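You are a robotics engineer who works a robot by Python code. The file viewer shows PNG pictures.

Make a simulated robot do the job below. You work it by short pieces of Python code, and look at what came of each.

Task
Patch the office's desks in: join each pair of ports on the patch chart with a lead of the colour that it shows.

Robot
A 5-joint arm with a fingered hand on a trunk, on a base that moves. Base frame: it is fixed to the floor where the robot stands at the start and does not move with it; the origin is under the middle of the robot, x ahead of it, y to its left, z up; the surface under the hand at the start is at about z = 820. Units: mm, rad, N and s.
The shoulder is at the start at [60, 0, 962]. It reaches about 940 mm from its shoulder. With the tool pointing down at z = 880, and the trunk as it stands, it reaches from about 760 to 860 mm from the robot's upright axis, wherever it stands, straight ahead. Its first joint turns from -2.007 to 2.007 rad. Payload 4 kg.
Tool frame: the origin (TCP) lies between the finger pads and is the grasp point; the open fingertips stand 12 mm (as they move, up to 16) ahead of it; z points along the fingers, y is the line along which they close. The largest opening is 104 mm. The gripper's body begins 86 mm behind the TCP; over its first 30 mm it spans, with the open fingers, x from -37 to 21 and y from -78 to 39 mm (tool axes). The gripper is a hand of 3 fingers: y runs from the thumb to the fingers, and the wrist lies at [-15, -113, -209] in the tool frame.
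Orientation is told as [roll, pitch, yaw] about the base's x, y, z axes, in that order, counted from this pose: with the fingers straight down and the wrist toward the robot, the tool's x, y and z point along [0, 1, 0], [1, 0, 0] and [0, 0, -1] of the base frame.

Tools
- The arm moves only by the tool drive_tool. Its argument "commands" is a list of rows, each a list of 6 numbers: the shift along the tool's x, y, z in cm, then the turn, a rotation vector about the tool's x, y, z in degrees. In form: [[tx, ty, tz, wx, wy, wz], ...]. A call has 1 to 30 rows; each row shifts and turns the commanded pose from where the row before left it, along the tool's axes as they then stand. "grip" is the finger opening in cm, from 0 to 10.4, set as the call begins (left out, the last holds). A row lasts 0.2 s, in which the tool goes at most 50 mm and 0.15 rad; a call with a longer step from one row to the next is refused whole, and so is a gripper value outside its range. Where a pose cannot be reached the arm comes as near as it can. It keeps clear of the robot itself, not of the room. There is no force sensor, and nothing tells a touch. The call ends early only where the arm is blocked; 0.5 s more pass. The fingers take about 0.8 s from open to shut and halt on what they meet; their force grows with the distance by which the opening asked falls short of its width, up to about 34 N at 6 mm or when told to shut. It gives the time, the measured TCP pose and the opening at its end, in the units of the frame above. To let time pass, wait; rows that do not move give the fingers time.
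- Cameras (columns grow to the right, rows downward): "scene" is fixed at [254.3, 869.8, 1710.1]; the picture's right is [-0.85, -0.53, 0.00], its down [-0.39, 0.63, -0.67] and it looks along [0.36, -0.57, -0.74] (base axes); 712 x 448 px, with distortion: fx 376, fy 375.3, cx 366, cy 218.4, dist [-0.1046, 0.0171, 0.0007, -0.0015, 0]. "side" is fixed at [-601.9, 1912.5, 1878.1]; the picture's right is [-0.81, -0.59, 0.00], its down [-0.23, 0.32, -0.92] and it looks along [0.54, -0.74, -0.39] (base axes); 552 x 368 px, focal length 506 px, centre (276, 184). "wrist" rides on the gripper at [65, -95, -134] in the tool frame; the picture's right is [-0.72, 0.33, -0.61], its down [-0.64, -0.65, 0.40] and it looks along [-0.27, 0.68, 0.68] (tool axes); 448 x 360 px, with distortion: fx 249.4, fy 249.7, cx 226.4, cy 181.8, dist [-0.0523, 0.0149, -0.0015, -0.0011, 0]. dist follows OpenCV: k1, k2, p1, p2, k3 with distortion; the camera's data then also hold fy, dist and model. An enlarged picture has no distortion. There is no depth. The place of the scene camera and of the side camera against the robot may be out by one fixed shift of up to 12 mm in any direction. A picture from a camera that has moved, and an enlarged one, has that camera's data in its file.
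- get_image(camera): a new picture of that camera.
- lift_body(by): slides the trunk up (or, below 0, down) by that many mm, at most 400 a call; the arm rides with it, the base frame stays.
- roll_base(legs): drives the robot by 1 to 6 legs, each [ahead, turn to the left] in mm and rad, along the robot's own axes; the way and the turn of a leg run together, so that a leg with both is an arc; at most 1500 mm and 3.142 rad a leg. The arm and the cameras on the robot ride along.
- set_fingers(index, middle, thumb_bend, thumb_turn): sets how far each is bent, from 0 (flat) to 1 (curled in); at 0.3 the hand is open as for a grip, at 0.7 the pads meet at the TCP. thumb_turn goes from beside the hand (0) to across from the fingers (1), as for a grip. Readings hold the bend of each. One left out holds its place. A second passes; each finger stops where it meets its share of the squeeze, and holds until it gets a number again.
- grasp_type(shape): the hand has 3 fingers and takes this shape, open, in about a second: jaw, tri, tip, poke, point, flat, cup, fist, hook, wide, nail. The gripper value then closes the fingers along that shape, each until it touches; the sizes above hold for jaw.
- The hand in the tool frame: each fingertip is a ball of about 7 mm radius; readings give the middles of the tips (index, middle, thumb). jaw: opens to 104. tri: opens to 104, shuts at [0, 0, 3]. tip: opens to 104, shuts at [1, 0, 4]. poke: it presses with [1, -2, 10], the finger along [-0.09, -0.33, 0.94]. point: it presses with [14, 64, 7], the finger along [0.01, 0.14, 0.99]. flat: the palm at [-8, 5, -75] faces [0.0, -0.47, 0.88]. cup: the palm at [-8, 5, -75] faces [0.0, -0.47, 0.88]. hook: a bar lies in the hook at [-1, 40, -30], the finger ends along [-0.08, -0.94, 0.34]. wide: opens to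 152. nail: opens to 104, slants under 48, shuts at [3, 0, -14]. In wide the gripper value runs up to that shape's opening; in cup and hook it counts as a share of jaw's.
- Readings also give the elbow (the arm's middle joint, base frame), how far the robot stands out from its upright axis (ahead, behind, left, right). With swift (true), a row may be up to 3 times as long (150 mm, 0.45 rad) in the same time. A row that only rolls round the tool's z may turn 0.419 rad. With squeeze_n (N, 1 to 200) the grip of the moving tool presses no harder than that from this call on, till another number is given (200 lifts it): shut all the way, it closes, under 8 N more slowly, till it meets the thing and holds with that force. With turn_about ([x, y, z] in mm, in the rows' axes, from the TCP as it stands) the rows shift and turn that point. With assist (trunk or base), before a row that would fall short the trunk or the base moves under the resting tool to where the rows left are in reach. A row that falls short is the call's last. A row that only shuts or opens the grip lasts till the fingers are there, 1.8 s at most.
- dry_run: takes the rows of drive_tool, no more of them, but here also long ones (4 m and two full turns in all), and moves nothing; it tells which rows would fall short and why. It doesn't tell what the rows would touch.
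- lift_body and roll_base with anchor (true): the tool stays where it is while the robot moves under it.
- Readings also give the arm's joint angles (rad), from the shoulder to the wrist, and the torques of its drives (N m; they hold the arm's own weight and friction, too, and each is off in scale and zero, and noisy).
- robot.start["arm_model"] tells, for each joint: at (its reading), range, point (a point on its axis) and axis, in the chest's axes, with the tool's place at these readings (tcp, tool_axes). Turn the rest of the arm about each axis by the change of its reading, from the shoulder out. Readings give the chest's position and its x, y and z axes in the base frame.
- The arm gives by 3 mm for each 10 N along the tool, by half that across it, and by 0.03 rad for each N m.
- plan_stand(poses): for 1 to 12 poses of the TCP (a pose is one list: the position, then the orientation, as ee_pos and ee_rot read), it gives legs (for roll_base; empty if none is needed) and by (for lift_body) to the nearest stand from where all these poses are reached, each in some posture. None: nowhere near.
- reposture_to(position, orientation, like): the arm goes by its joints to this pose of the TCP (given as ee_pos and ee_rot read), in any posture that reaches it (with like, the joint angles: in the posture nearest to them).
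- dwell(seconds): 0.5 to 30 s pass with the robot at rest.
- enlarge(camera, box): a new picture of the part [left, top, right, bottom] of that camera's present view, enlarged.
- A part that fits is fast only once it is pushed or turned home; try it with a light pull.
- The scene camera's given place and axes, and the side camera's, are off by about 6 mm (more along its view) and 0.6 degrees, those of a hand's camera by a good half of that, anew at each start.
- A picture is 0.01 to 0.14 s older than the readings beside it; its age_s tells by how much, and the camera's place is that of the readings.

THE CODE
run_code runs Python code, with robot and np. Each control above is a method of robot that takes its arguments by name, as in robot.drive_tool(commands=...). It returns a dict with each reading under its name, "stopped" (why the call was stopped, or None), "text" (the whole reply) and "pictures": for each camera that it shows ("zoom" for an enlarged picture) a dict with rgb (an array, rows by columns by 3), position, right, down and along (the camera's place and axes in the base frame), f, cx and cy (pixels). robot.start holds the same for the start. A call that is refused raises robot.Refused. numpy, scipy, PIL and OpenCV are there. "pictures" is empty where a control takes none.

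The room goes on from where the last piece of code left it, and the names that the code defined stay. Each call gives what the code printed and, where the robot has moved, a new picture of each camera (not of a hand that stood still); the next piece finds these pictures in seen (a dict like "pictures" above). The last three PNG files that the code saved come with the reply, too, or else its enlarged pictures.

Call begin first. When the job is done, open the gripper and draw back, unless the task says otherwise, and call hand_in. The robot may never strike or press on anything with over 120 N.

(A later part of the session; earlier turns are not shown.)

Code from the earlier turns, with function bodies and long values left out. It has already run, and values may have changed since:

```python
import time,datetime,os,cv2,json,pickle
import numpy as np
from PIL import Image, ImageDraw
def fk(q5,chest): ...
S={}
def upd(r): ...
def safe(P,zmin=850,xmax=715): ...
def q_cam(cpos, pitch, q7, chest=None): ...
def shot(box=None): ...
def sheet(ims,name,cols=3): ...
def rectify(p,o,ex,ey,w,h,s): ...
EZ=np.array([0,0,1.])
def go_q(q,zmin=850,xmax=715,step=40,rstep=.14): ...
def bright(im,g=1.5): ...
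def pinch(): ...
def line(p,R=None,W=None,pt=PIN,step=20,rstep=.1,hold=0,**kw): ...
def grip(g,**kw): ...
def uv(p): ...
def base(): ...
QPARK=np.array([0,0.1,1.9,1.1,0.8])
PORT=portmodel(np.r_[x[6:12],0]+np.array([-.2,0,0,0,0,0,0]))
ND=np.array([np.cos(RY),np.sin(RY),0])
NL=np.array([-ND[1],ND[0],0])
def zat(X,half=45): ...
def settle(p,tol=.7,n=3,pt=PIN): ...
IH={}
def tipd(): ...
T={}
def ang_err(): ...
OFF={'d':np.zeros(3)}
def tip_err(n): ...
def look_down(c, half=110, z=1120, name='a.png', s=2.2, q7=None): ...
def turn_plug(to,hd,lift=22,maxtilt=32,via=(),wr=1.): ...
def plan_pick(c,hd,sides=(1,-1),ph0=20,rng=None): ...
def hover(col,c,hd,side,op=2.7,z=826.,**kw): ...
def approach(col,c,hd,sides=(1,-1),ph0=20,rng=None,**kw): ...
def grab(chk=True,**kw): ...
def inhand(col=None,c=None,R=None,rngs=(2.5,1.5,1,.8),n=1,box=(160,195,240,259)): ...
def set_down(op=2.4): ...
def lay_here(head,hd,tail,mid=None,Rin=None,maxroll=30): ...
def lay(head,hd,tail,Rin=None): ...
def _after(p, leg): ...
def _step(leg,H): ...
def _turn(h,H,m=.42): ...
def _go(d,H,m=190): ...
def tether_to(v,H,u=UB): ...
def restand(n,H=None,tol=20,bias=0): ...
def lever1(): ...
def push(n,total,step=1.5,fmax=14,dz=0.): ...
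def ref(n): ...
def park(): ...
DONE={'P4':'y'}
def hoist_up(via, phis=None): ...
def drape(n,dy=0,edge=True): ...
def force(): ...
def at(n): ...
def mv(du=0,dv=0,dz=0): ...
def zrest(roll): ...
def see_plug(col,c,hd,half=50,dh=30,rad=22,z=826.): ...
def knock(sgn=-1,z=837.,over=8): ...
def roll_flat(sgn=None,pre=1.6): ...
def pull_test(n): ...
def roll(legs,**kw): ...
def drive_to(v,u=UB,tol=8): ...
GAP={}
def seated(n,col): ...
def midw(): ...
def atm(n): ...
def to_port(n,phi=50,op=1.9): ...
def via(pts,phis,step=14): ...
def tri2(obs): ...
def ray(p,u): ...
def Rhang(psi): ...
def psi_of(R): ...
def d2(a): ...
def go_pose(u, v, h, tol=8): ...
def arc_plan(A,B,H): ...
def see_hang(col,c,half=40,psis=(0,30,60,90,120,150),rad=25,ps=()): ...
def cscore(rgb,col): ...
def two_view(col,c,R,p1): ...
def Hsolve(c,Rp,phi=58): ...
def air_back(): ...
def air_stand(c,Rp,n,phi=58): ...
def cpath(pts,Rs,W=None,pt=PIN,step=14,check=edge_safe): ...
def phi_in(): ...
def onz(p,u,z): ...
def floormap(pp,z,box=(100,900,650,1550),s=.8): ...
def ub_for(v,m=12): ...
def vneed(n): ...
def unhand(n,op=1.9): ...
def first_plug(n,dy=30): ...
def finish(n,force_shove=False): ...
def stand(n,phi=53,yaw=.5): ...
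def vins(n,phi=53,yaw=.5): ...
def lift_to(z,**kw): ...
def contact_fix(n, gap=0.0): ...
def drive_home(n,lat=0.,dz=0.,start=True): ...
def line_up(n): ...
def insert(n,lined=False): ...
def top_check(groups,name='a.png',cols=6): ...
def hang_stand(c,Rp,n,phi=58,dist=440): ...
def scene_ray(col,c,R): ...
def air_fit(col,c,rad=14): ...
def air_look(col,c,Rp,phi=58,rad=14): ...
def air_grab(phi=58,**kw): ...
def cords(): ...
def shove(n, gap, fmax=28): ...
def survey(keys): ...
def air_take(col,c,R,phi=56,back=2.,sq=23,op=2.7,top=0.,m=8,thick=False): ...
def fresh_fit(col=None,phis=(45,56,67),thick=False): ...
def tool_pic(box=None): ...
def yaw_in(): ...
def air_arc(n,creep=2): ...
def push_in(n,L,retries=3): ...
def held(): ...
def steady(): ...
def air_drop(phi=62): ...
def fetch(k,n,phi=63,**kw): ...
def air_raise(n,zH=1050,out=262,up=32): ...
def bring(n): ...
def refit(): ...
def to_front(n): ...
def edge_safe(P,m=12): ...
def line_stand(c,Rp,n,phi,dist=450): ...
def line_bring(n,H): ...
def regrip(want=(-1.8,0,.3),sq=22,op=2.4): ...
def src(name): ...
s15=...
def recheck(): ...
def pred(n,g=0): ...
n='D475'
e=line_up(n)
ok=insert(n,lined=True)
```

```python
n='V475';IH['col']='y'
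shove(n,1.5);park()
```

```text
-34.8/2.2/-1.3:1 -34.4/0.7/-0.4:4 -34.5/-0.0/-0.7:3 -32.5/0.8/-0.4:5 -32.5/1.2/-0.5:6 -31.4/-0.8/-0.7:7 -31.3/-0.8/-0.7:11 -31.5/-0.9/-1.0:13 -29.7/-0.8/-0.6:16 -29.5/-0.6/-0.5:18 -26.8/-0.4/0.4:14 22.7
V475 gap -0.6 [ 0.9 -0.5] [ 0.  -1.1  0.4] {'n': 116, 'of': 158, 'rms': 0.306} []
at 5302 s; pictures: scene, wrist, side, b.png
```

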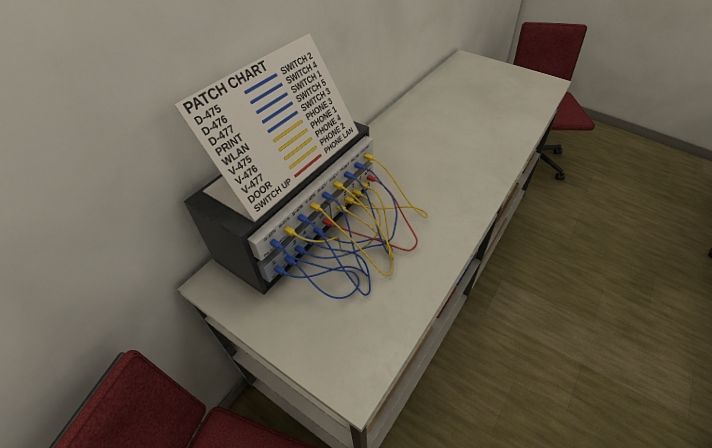

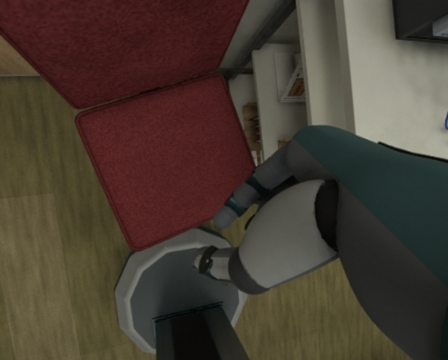

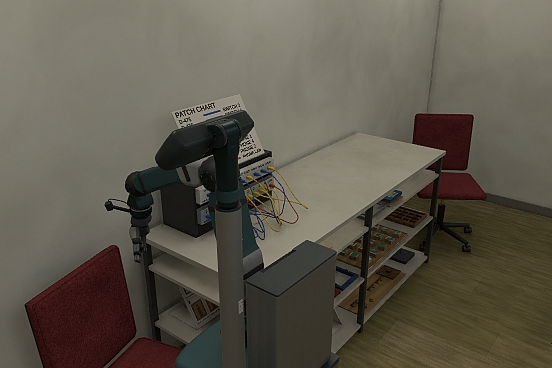

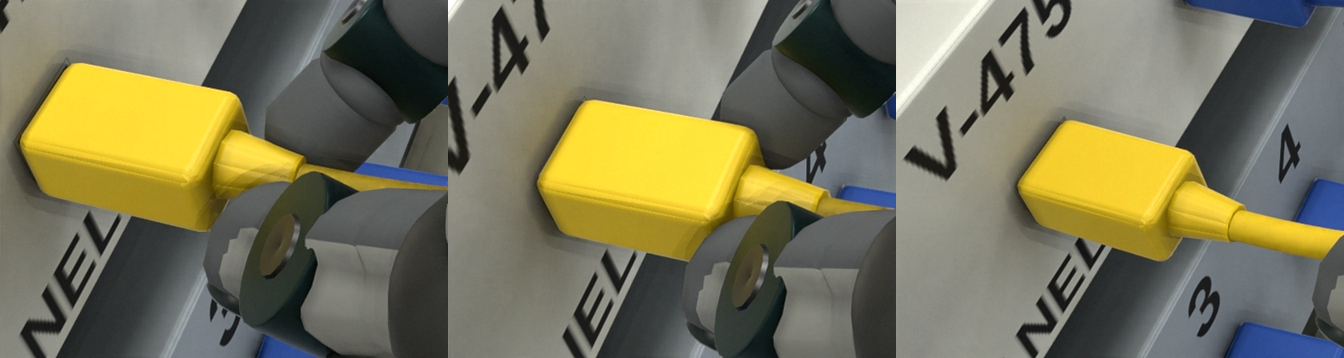

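```python
roll([[-120,0]]);print(drive_to(360,u=0));lift_to(1150)
GU=(['D475','V475','D476'],['V476','D477','V477'],['PRINT','WLAN','DOOR'])
GL=(['S1','S2','S3'],['S4','S5','UP'],['P1','P2'],['P3','P4','LAN'])
for grp in GU+GL:
    X=np.mean([PORT[k] for k in grp],0);cp=X-ND*130+EZ*(240 if X[2]<950 else 230)
    q,ok=q_cam(cp,2.95,0.8);p_,R_=fk(q,S['chest'])[:2];print(grp,ok,np.round(uv(p_)),round(p_[2]))
top_check(GU,cols=5)
```

```text
[ -1.47 359.75  -0.  ]
['D475', 'V475', 'D476'] True [597. 453.] 1069
['V476', 'D477', 'V477'] True [586. 308.] 1069
['PRINT', 'WLAN', 'DOOR'] True [577. 166.] 1069
['S1', 'S2', 'S3'] True [599. 476.] 984
['S4', 'S5', 'UP'] True [590. 359.] 984
['P1', 'P2'] True [581. 238.] 984
['P3', 'P4', 'LAN'] True [576. 144.] 984
at 5328 s; pictures: scene, wrist, side, a.png
```

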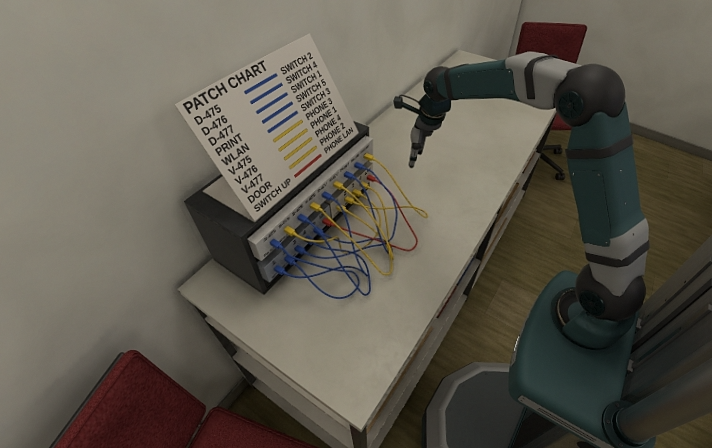

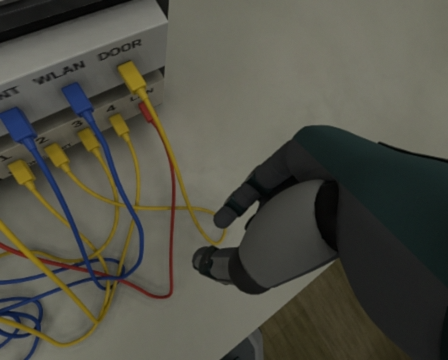

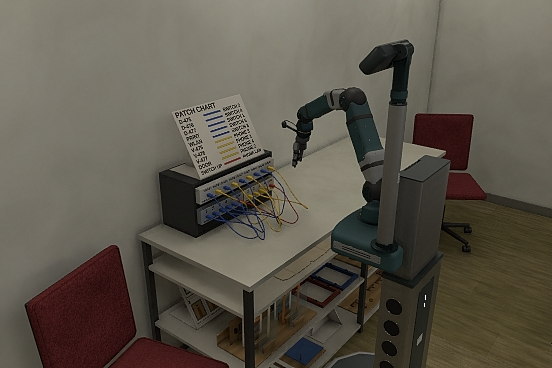

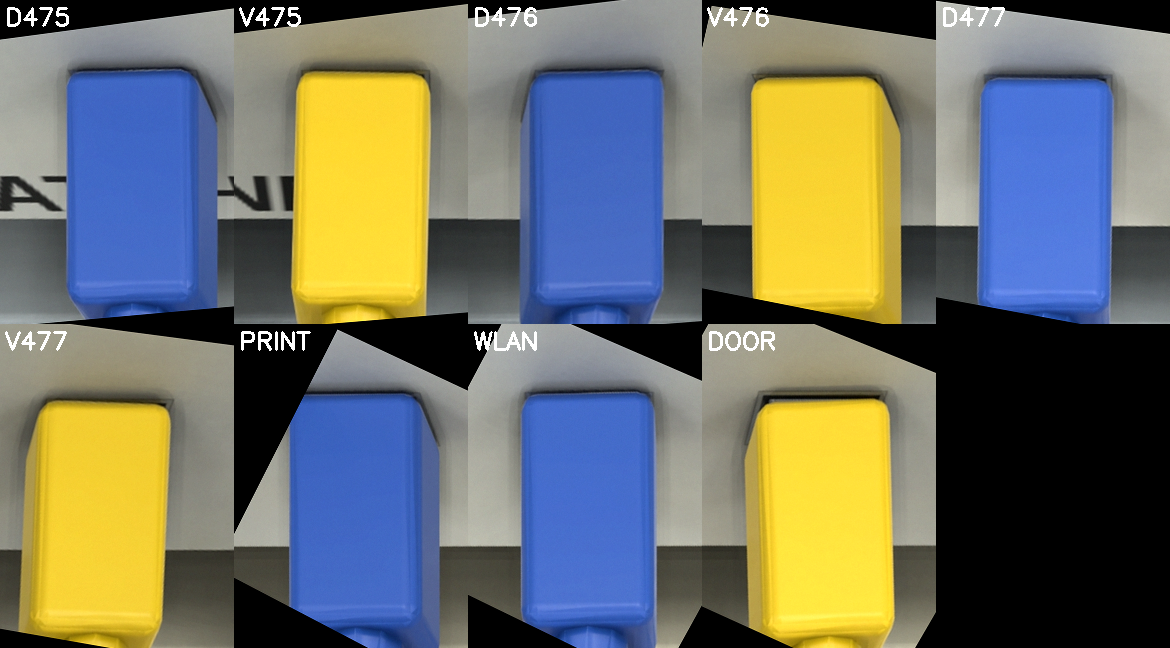

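```python
def top_check2(groups,name='a.png',cols=6,du=165,dz=290):
    ims={};full=[]
    for grp in groups:
        X=np.mean([PORT[k] for k in grp],0);cp=X-ND*du+EZ*dz
        q,ok=q_cam(cp,2.95,0.8);P=[fk(q,S['chest'])];assert ok and safe(P,1000,715)
        go_q(q,zmin=1000,xmax=722)
        for k in grp:
            p=zat(PORT[k]-ND*8,26);ims[k]=cv2.putText(bright(rectify(p,PORT[k]-ND*10+EZ*5.7,-NL,-ND,26,36,9),1.8).copy(),k,(5,25),0,.8,(255,255,255),2)
    sheet(list(ims.values()),name,cols)
top_check2(GL[::-1])
```

```text
at 5333 s; pictures: scene, wrist, side, a.png
```

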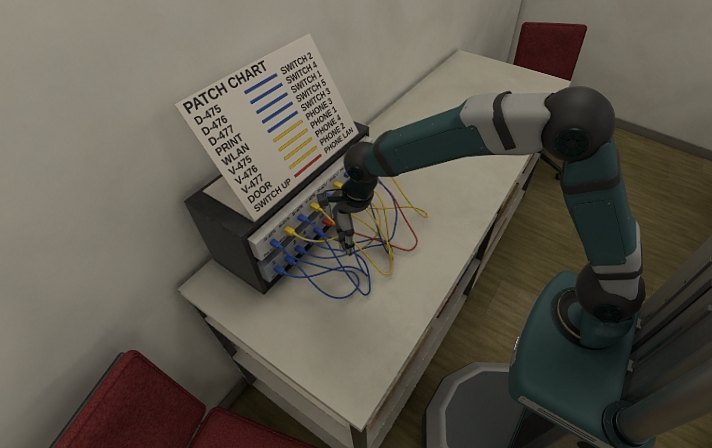

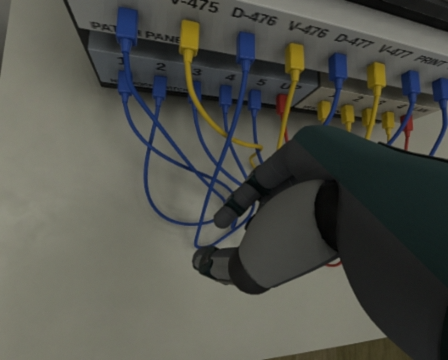

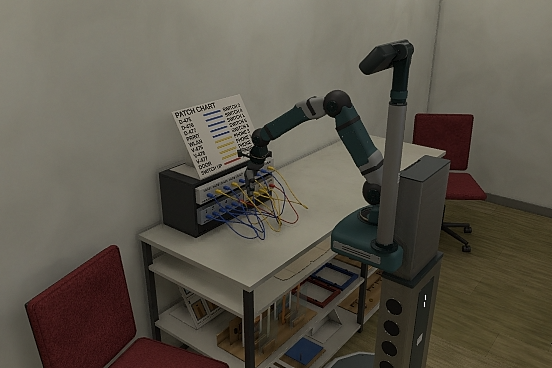

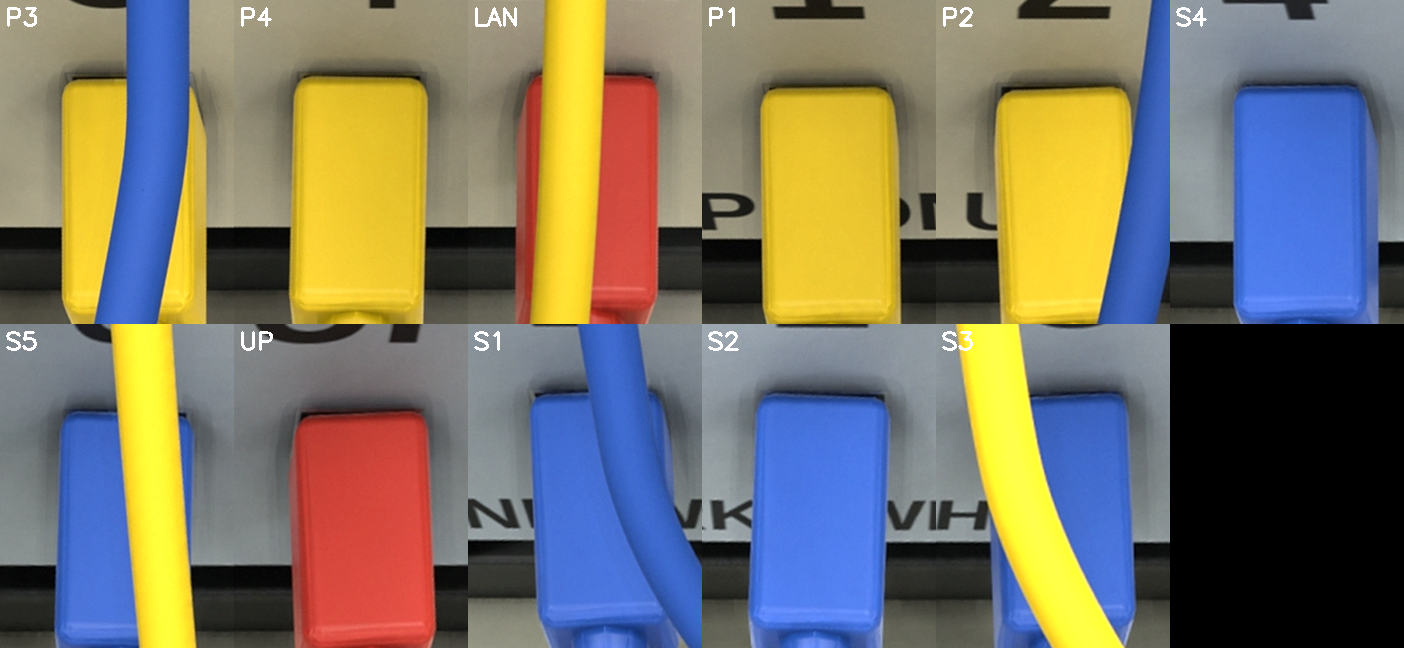

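```python
go_q(QPARK,zmin=950);lift_to(1080) if False else None
print(np.round(uv(pinch())),pinch()[2],S['chest'][2])
n='DOOR';u_,v_=stand(n,54);print(u_,v_)
print(drive_to(v_,u=u_));print(np.round(uv(pinch())),pinch()[2])
```

```text
[465. 399.] 1129.0537388415605 1150.0
44.0 681.6058192366943
[ 44.81 680.63  -0.  ]
[511. 718.] 1127.6506557532673
at 5349 s; pictures: scene, wrist, side
```

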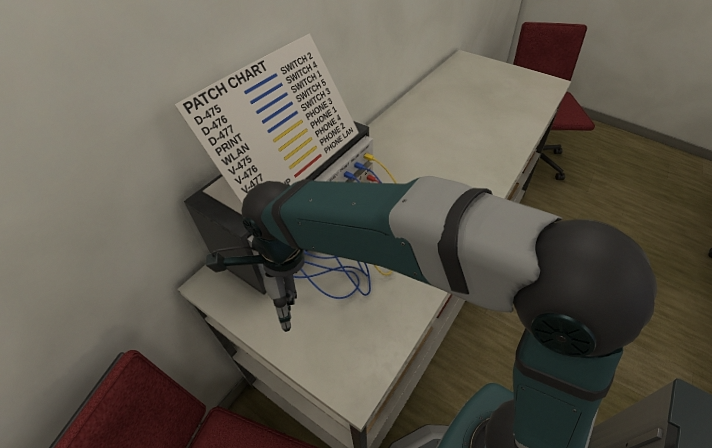

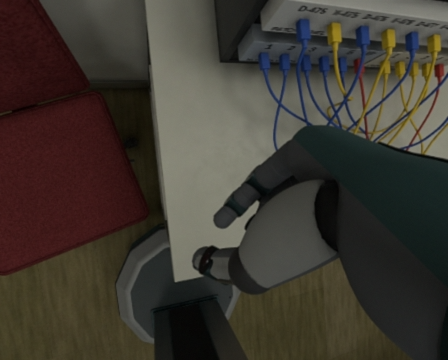

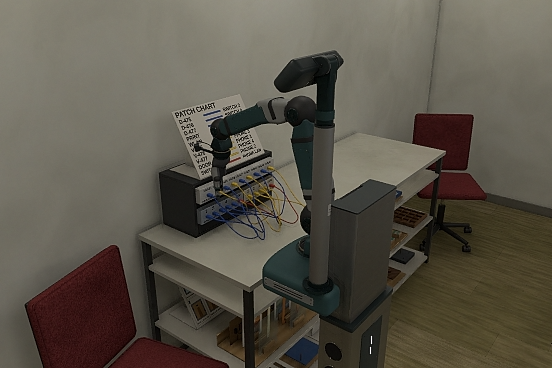

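```python
lift_to(1080);IH['col']='y';print(OFF)
shove(n,2.);park()
```

```text
{'d': array([ 0.  ,  0.79, -0.66])}
-36.8/-0.9/0.8:0 -37.7/-1.1/1.8:-0 -36.3/-0.2/-0.4:2 -35.4/-0.1/-1.3:5 -32.7/-0.9/-1.2:4 -31.8/-0.2/0.7:6 -30.4/-0.7/0.3:8 -30.1/-0.5/0.3:8 -30.4/-0.7/-0.5:11 -30.0/-0.7/-0.4:13 -29.4/-0.2/-0.1:16 -29.2/-0.2/-0.4:18 -29.6/-1.1/-0.3:20 19.0
DOOR gap -0.4 [ 0.4 -0.1] [-0.4 -1.4  0.3] {'n': 115, 'of': 155, 'rms': 0.199} []
at 5381 s; pictures: scene, wrist, side, b.png
```

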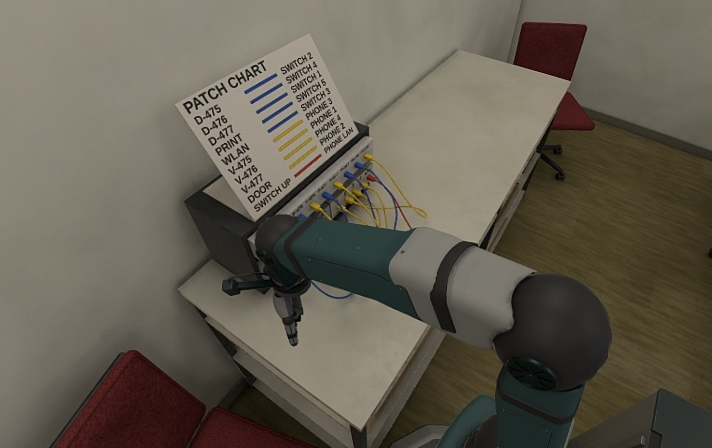

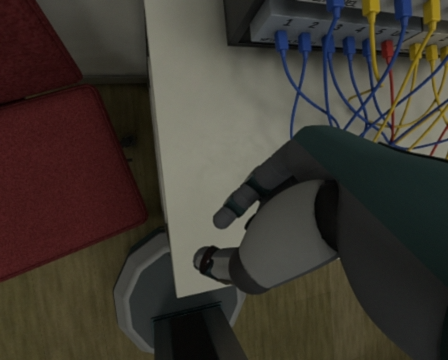

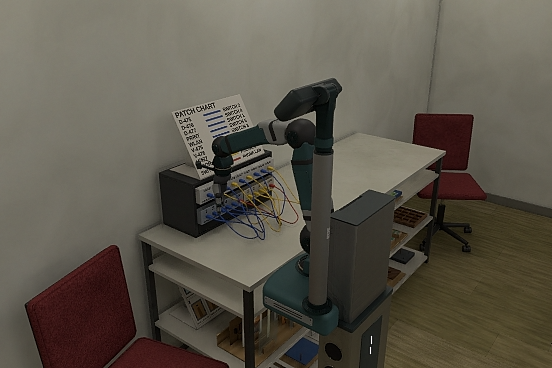

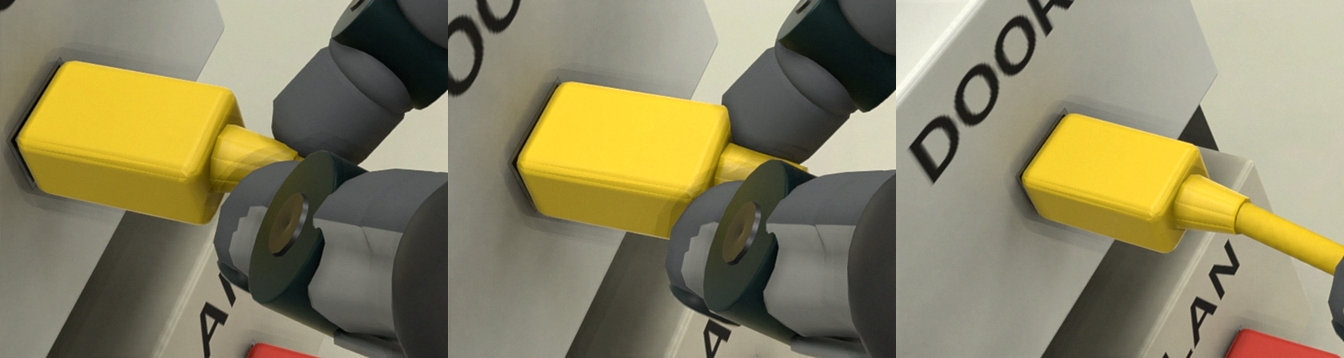

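```python
s15+='''
def shove2(n,gap,fmax=33,dz=-1.2,lat=0.):
    W=to_port(n,phi=54);R=S['R'].copy();off=lambda:S['R'].T@(midw()-S['p'])
    p=PORT[n]+OFF['d']*.5-ND*(gap+12.7+21.5)+EZ*dz+NL*lat
    line(p+EZ*16,R,W,pt=off(),step=10);line(p,R,W,pt=off(),step=5);settle(p,tol=1.,n=2,pt=off())
    box=[160,208,210,248];L=[];hi=0;ims=[bright(shot(box)['rgb'],1.8)];grip(.5,squeeze_n=34)
    for k in range(34):
        a=atm(n);f=force();L.append('%.1f/%.1f/%.1f:%.0f'%(*a,f));hi=hi+1 if f>fmax-5 else 0
        if f>fmax or hi>=3 or a[0]>-25: break
        mv(1.4,float(np.clip(lat-a[1],-1,1))*.4,float(np.clip(-a[2],-1,1))*.5)
    print(' '.join(L),tipd());ims.append(bright(shot(box)['rgb'],1.8))
    unhand(n);ims.append(seated(n,DONE[n]));sheet(ims,'b.png')
'''
open('lib15.py','w').write(s15);exec(s15)
shove2('DOOR',2.)
```

```text
-35.5/-0.4/-0.8:0 -35.4/-0.3/0.9:3 -35.7/0.3/0.3:4 -33.5/-0.0/-0.1:3 -31.5/0.4/-0.2:4 -32.2/-0.4/0.2:5 -31.8/-0.8/0.2:5 -29.7/-1.8/0.8:9 -29.9/-2.2/0.1:12 -29.1/-0.9/-0.7:16 -28.6/-1.2/-0.3:17 -28.9/-1.4/0.7:19 -28.5/-1.1/0.4:22 -26.7/-1.7/-2.9:18 -25.2/-0.1/-0.9:19 -23.9/-2.1/0.9:19 24.9
DOOR gap -1.7 [ 0.8 -0.5] [0.6 1.  0.3] {'n': 103, 'of': 155, 'rms': 0.409} []
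at 5407 s; pictures: scene, wrist, side, b.png
```

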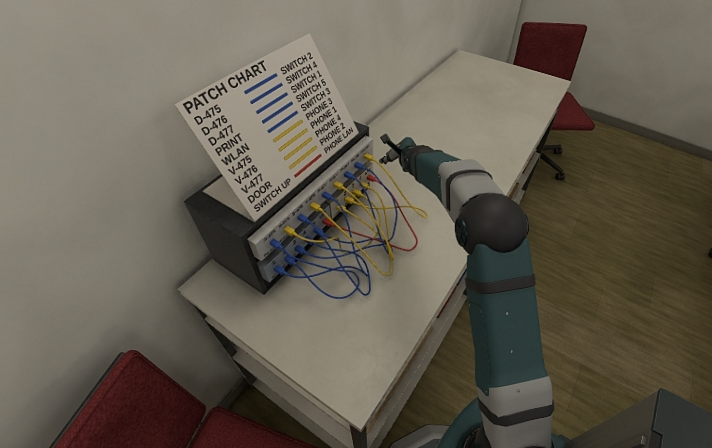

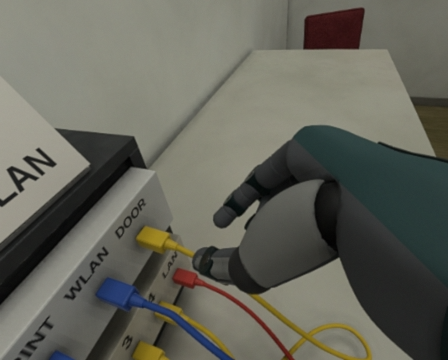

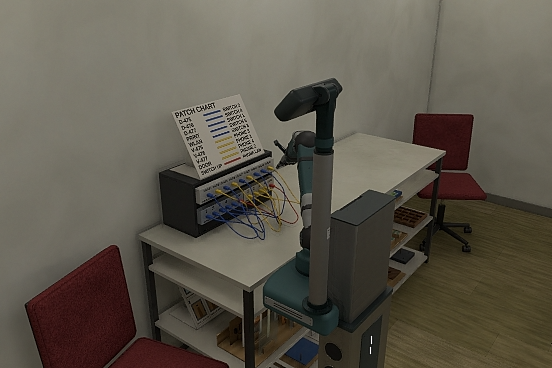

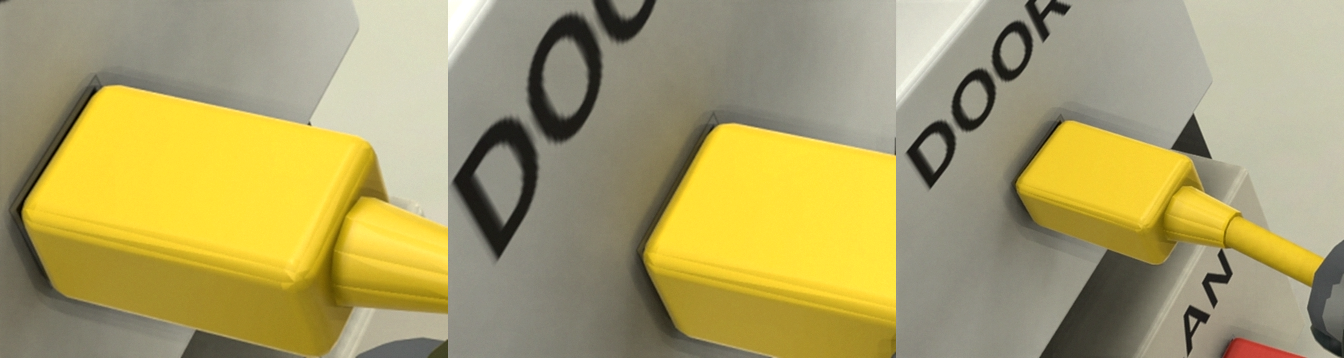

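```python
park();lift_to(1150);print(drive_to(360,u=0))
top_check(GU,cols=5)
```

```text
[ -1.06 354.66   0.  ]
at 5433 s; pictures: scene, wrist, side, a.png
```

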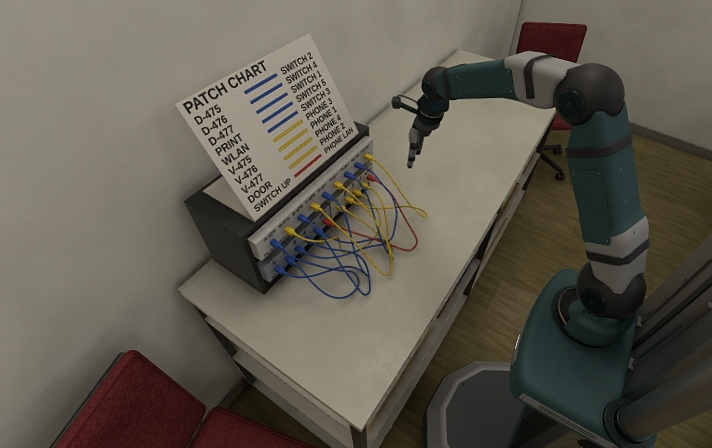

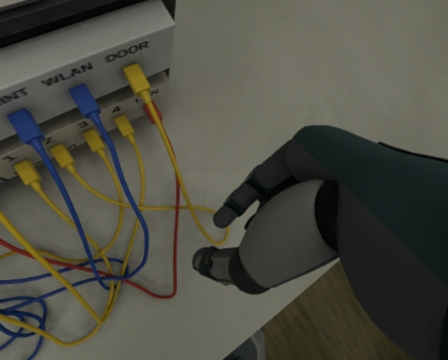

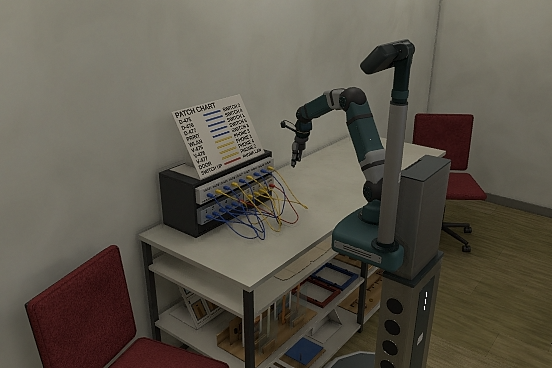

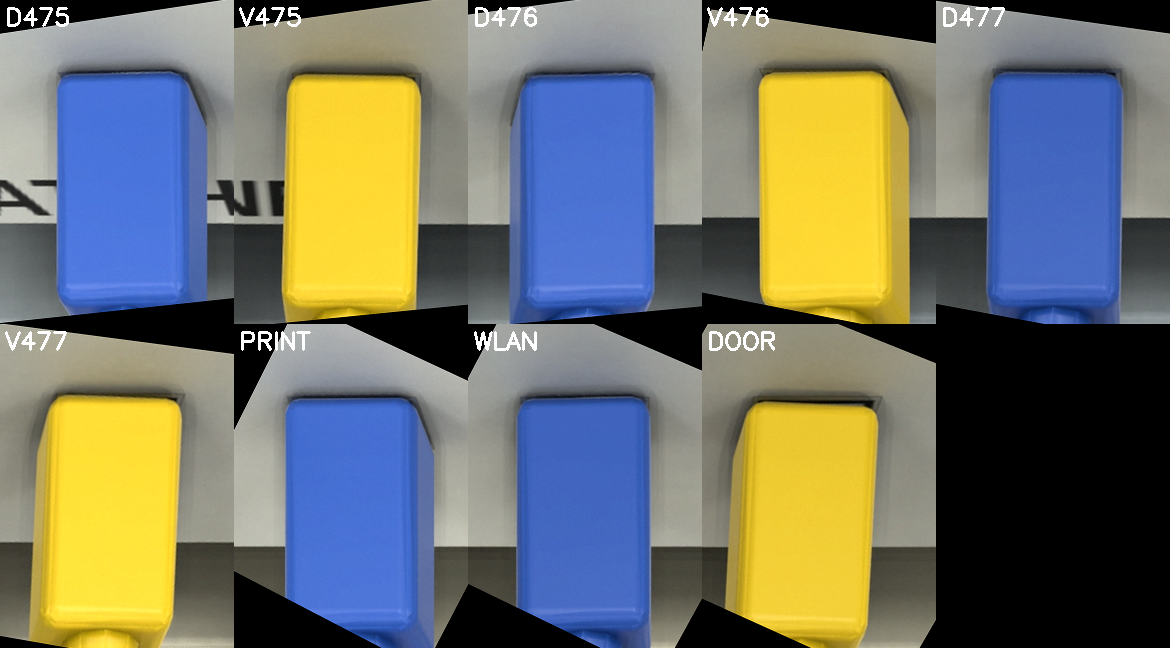

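```python
def mosaic(camn,box,nx,ny):
    x0,y0,x1,y1=box;w=(x1-x0)/nx;h=(y1-y0)/ny;rows=[]
    for j in range(ny):
        rows.append(np.hstack([robot.enlarge(camera=camn,box=[int(x0+i*w),int(y0+j*h),int(x0+(i+1)*w),int(y0+(j+1)*h)])['pictures']['zoom']['rgb'] for i in range(nx)]))
    return np.vstack(rows)
im=mosaic('scene',[250,145,440,305],2,2);print(im.shape);Image.fromarray(bright(im)).save('a.png')
im=robot.enlarge(camera='scene',box=[170,25,380,225])['pictures']['zoom']['rgb'];Image.fromarray(bright(im)).save('b.png')
im=mosaic('side',[190,160,310,250],2,2);Image.fromarray(bright(im)).save('c.png')
```

```text
(898, 1424, 3)
at 5433 s; pictures: a.png, b.png, c.png
```

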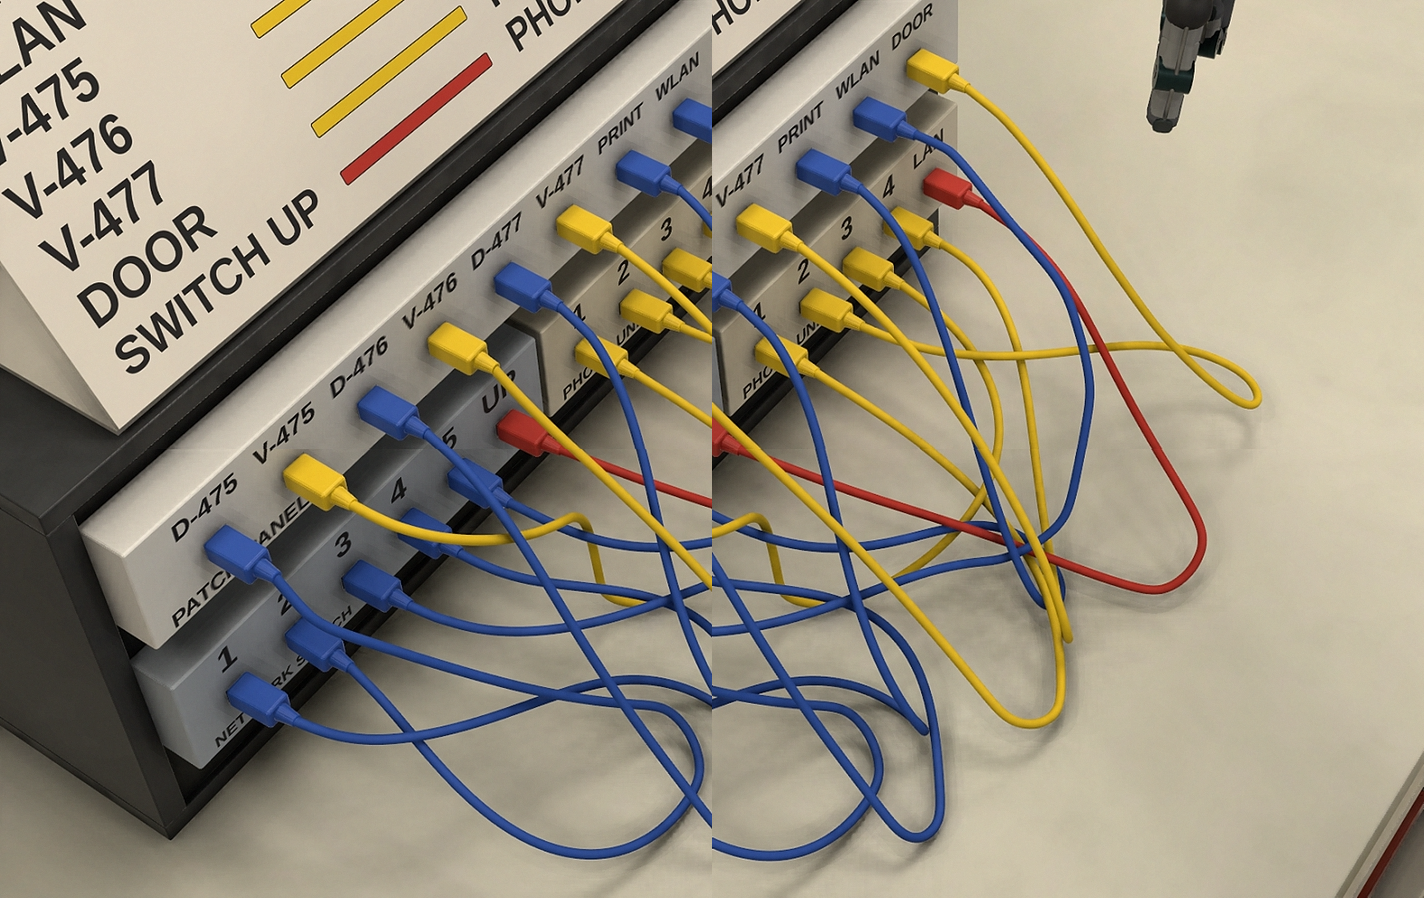

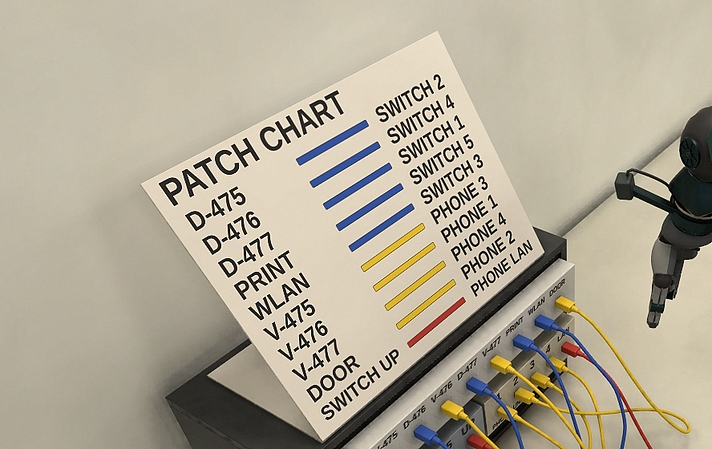

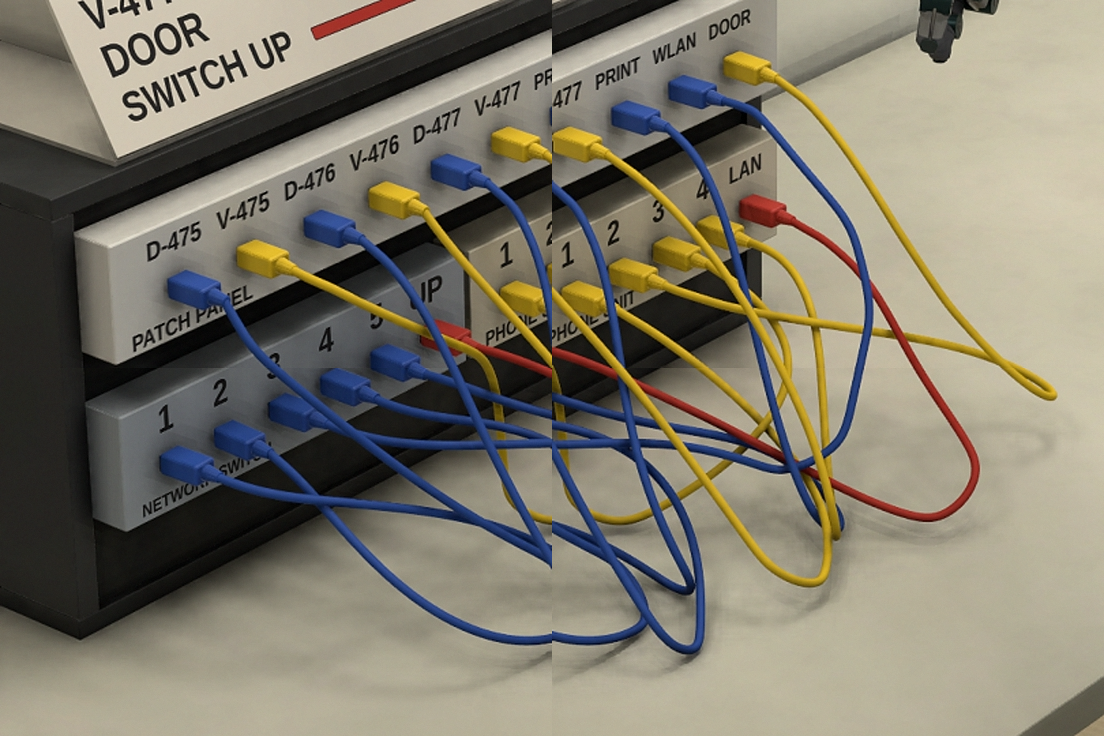

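```python
go_q(QPARK,zmin=1000);roll([[-330,0]])
upd(robot.grasp_type(shape='jaw'));upd(robot.dwell(seconds=5));print(S['r']['opening'],base(),np.round(uv(S['p'])),S['p'][2])
a=[robot.start['pictures'][c]['rgb'] for c in ('scene','side')];b=[robot.get_image(camera=c)['pictures'][c]['rgb'] for c in ('scene','side')]
Image.fromarray(np.vstack([np.hstack([a[0],b[0]]),np.hstack([cv2.absdiff(a[0],b[0]).clip(0,85)*3,((a[0].astype(int)+b[0])//2).astype(np.uint8)])])).save('a.png')
Image.fromarray(np.vstack([np.hstack([a[1],b[1]]),np.hstack([cv2.absdiff(a[1],b[1]).clip(0,85)*3,((a[1].astype(int)+b[1])//2).astype(np.uint8)])])).save('b.png')
Image.fromarray(bright(robot.enlarge(camera='scene',box=[240,140,440,305])['pictures']['zoom']['rgb'])).save('c.png')
```

```text
97.3 [-329.3   356.1    -0.01] [132. 389.] 1136.9
at 5446 s; pictures: scene, wrist, side, a.png, b.png, c.png
```

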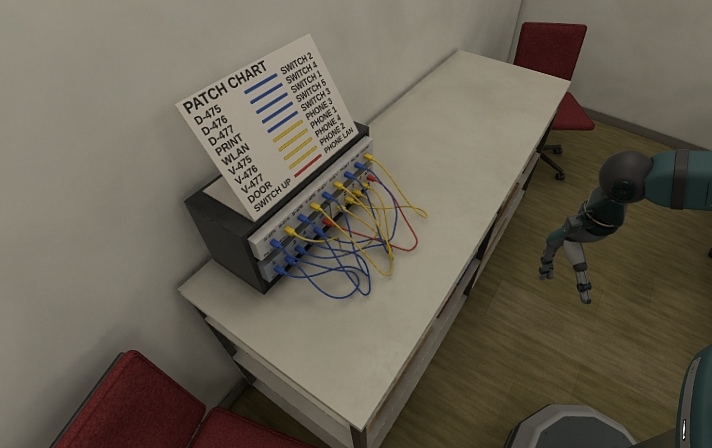

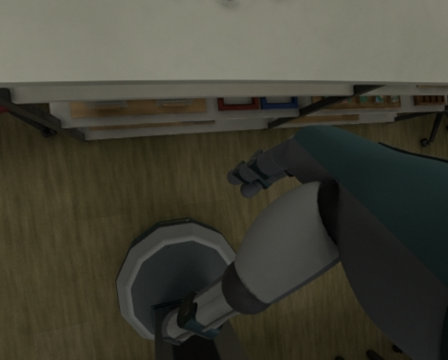

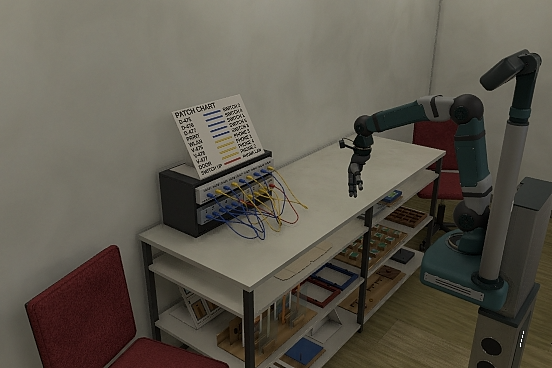

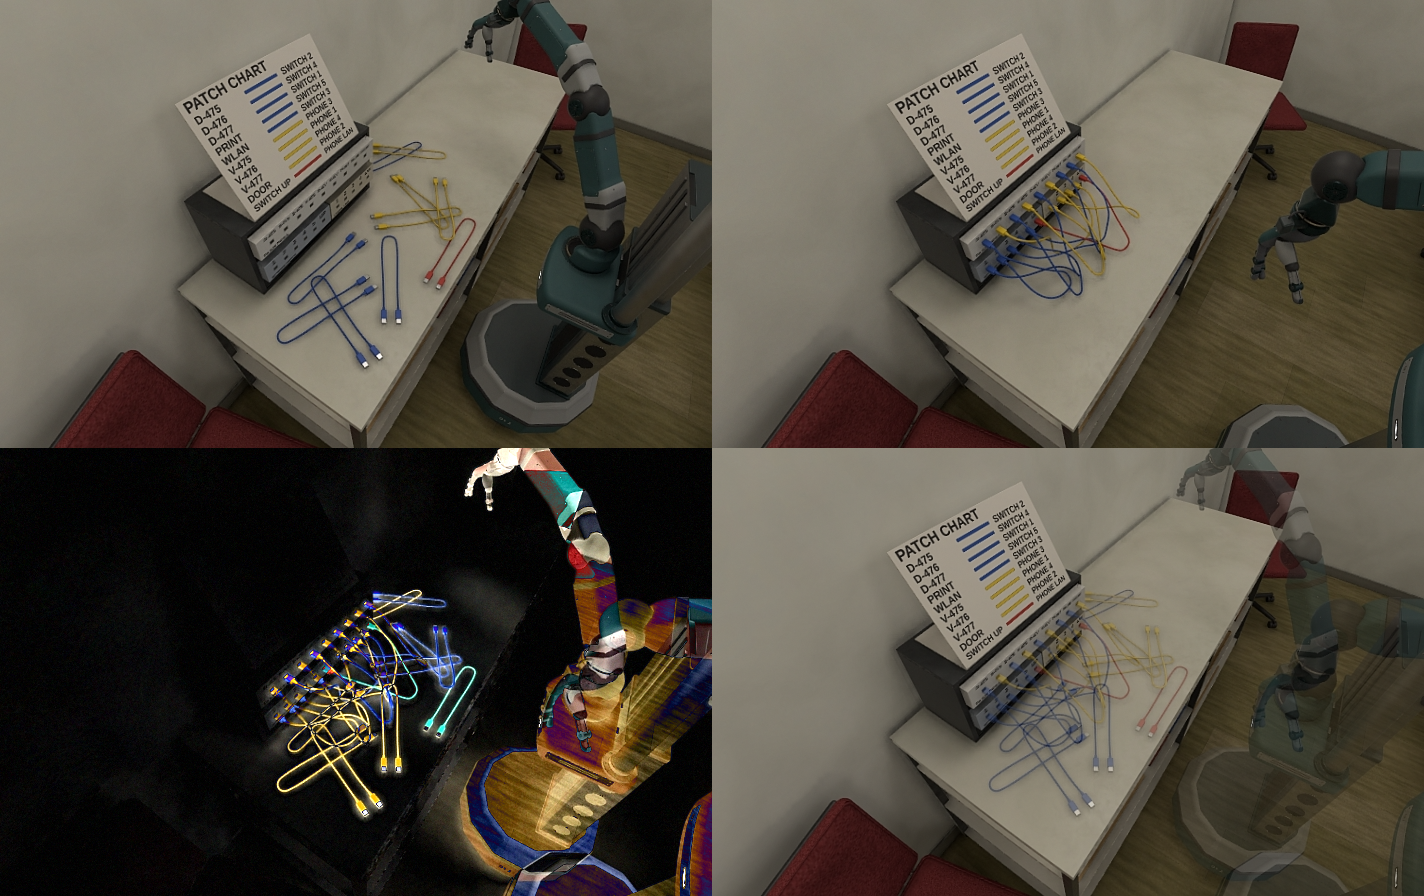

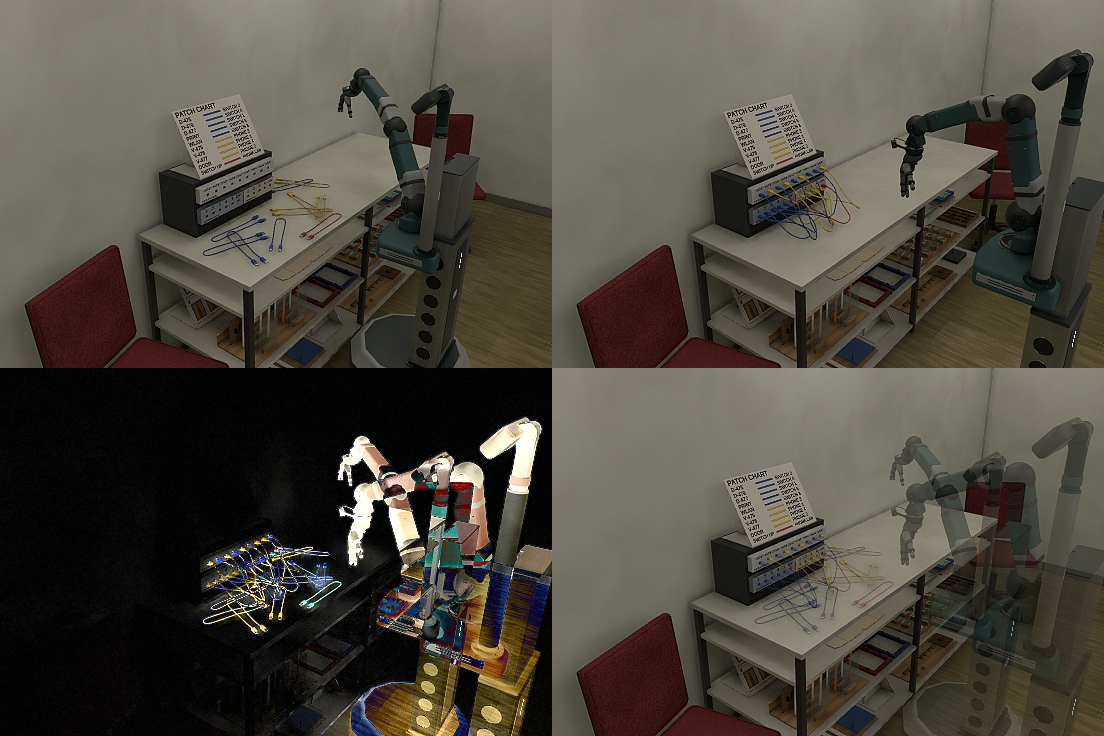

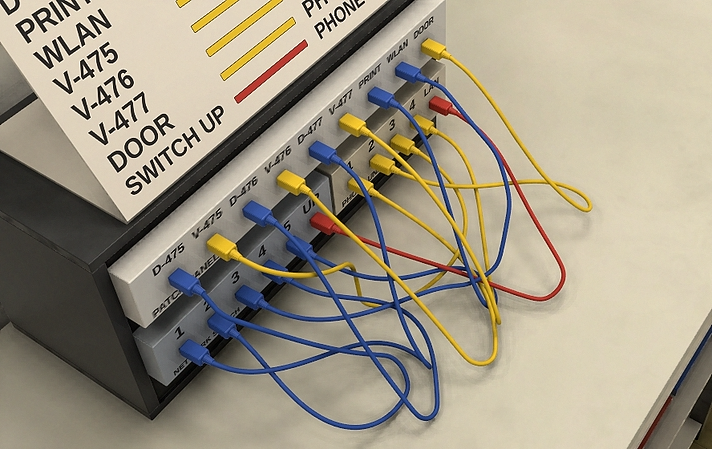

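Request:
hand_in()

```text
Handed in.
```

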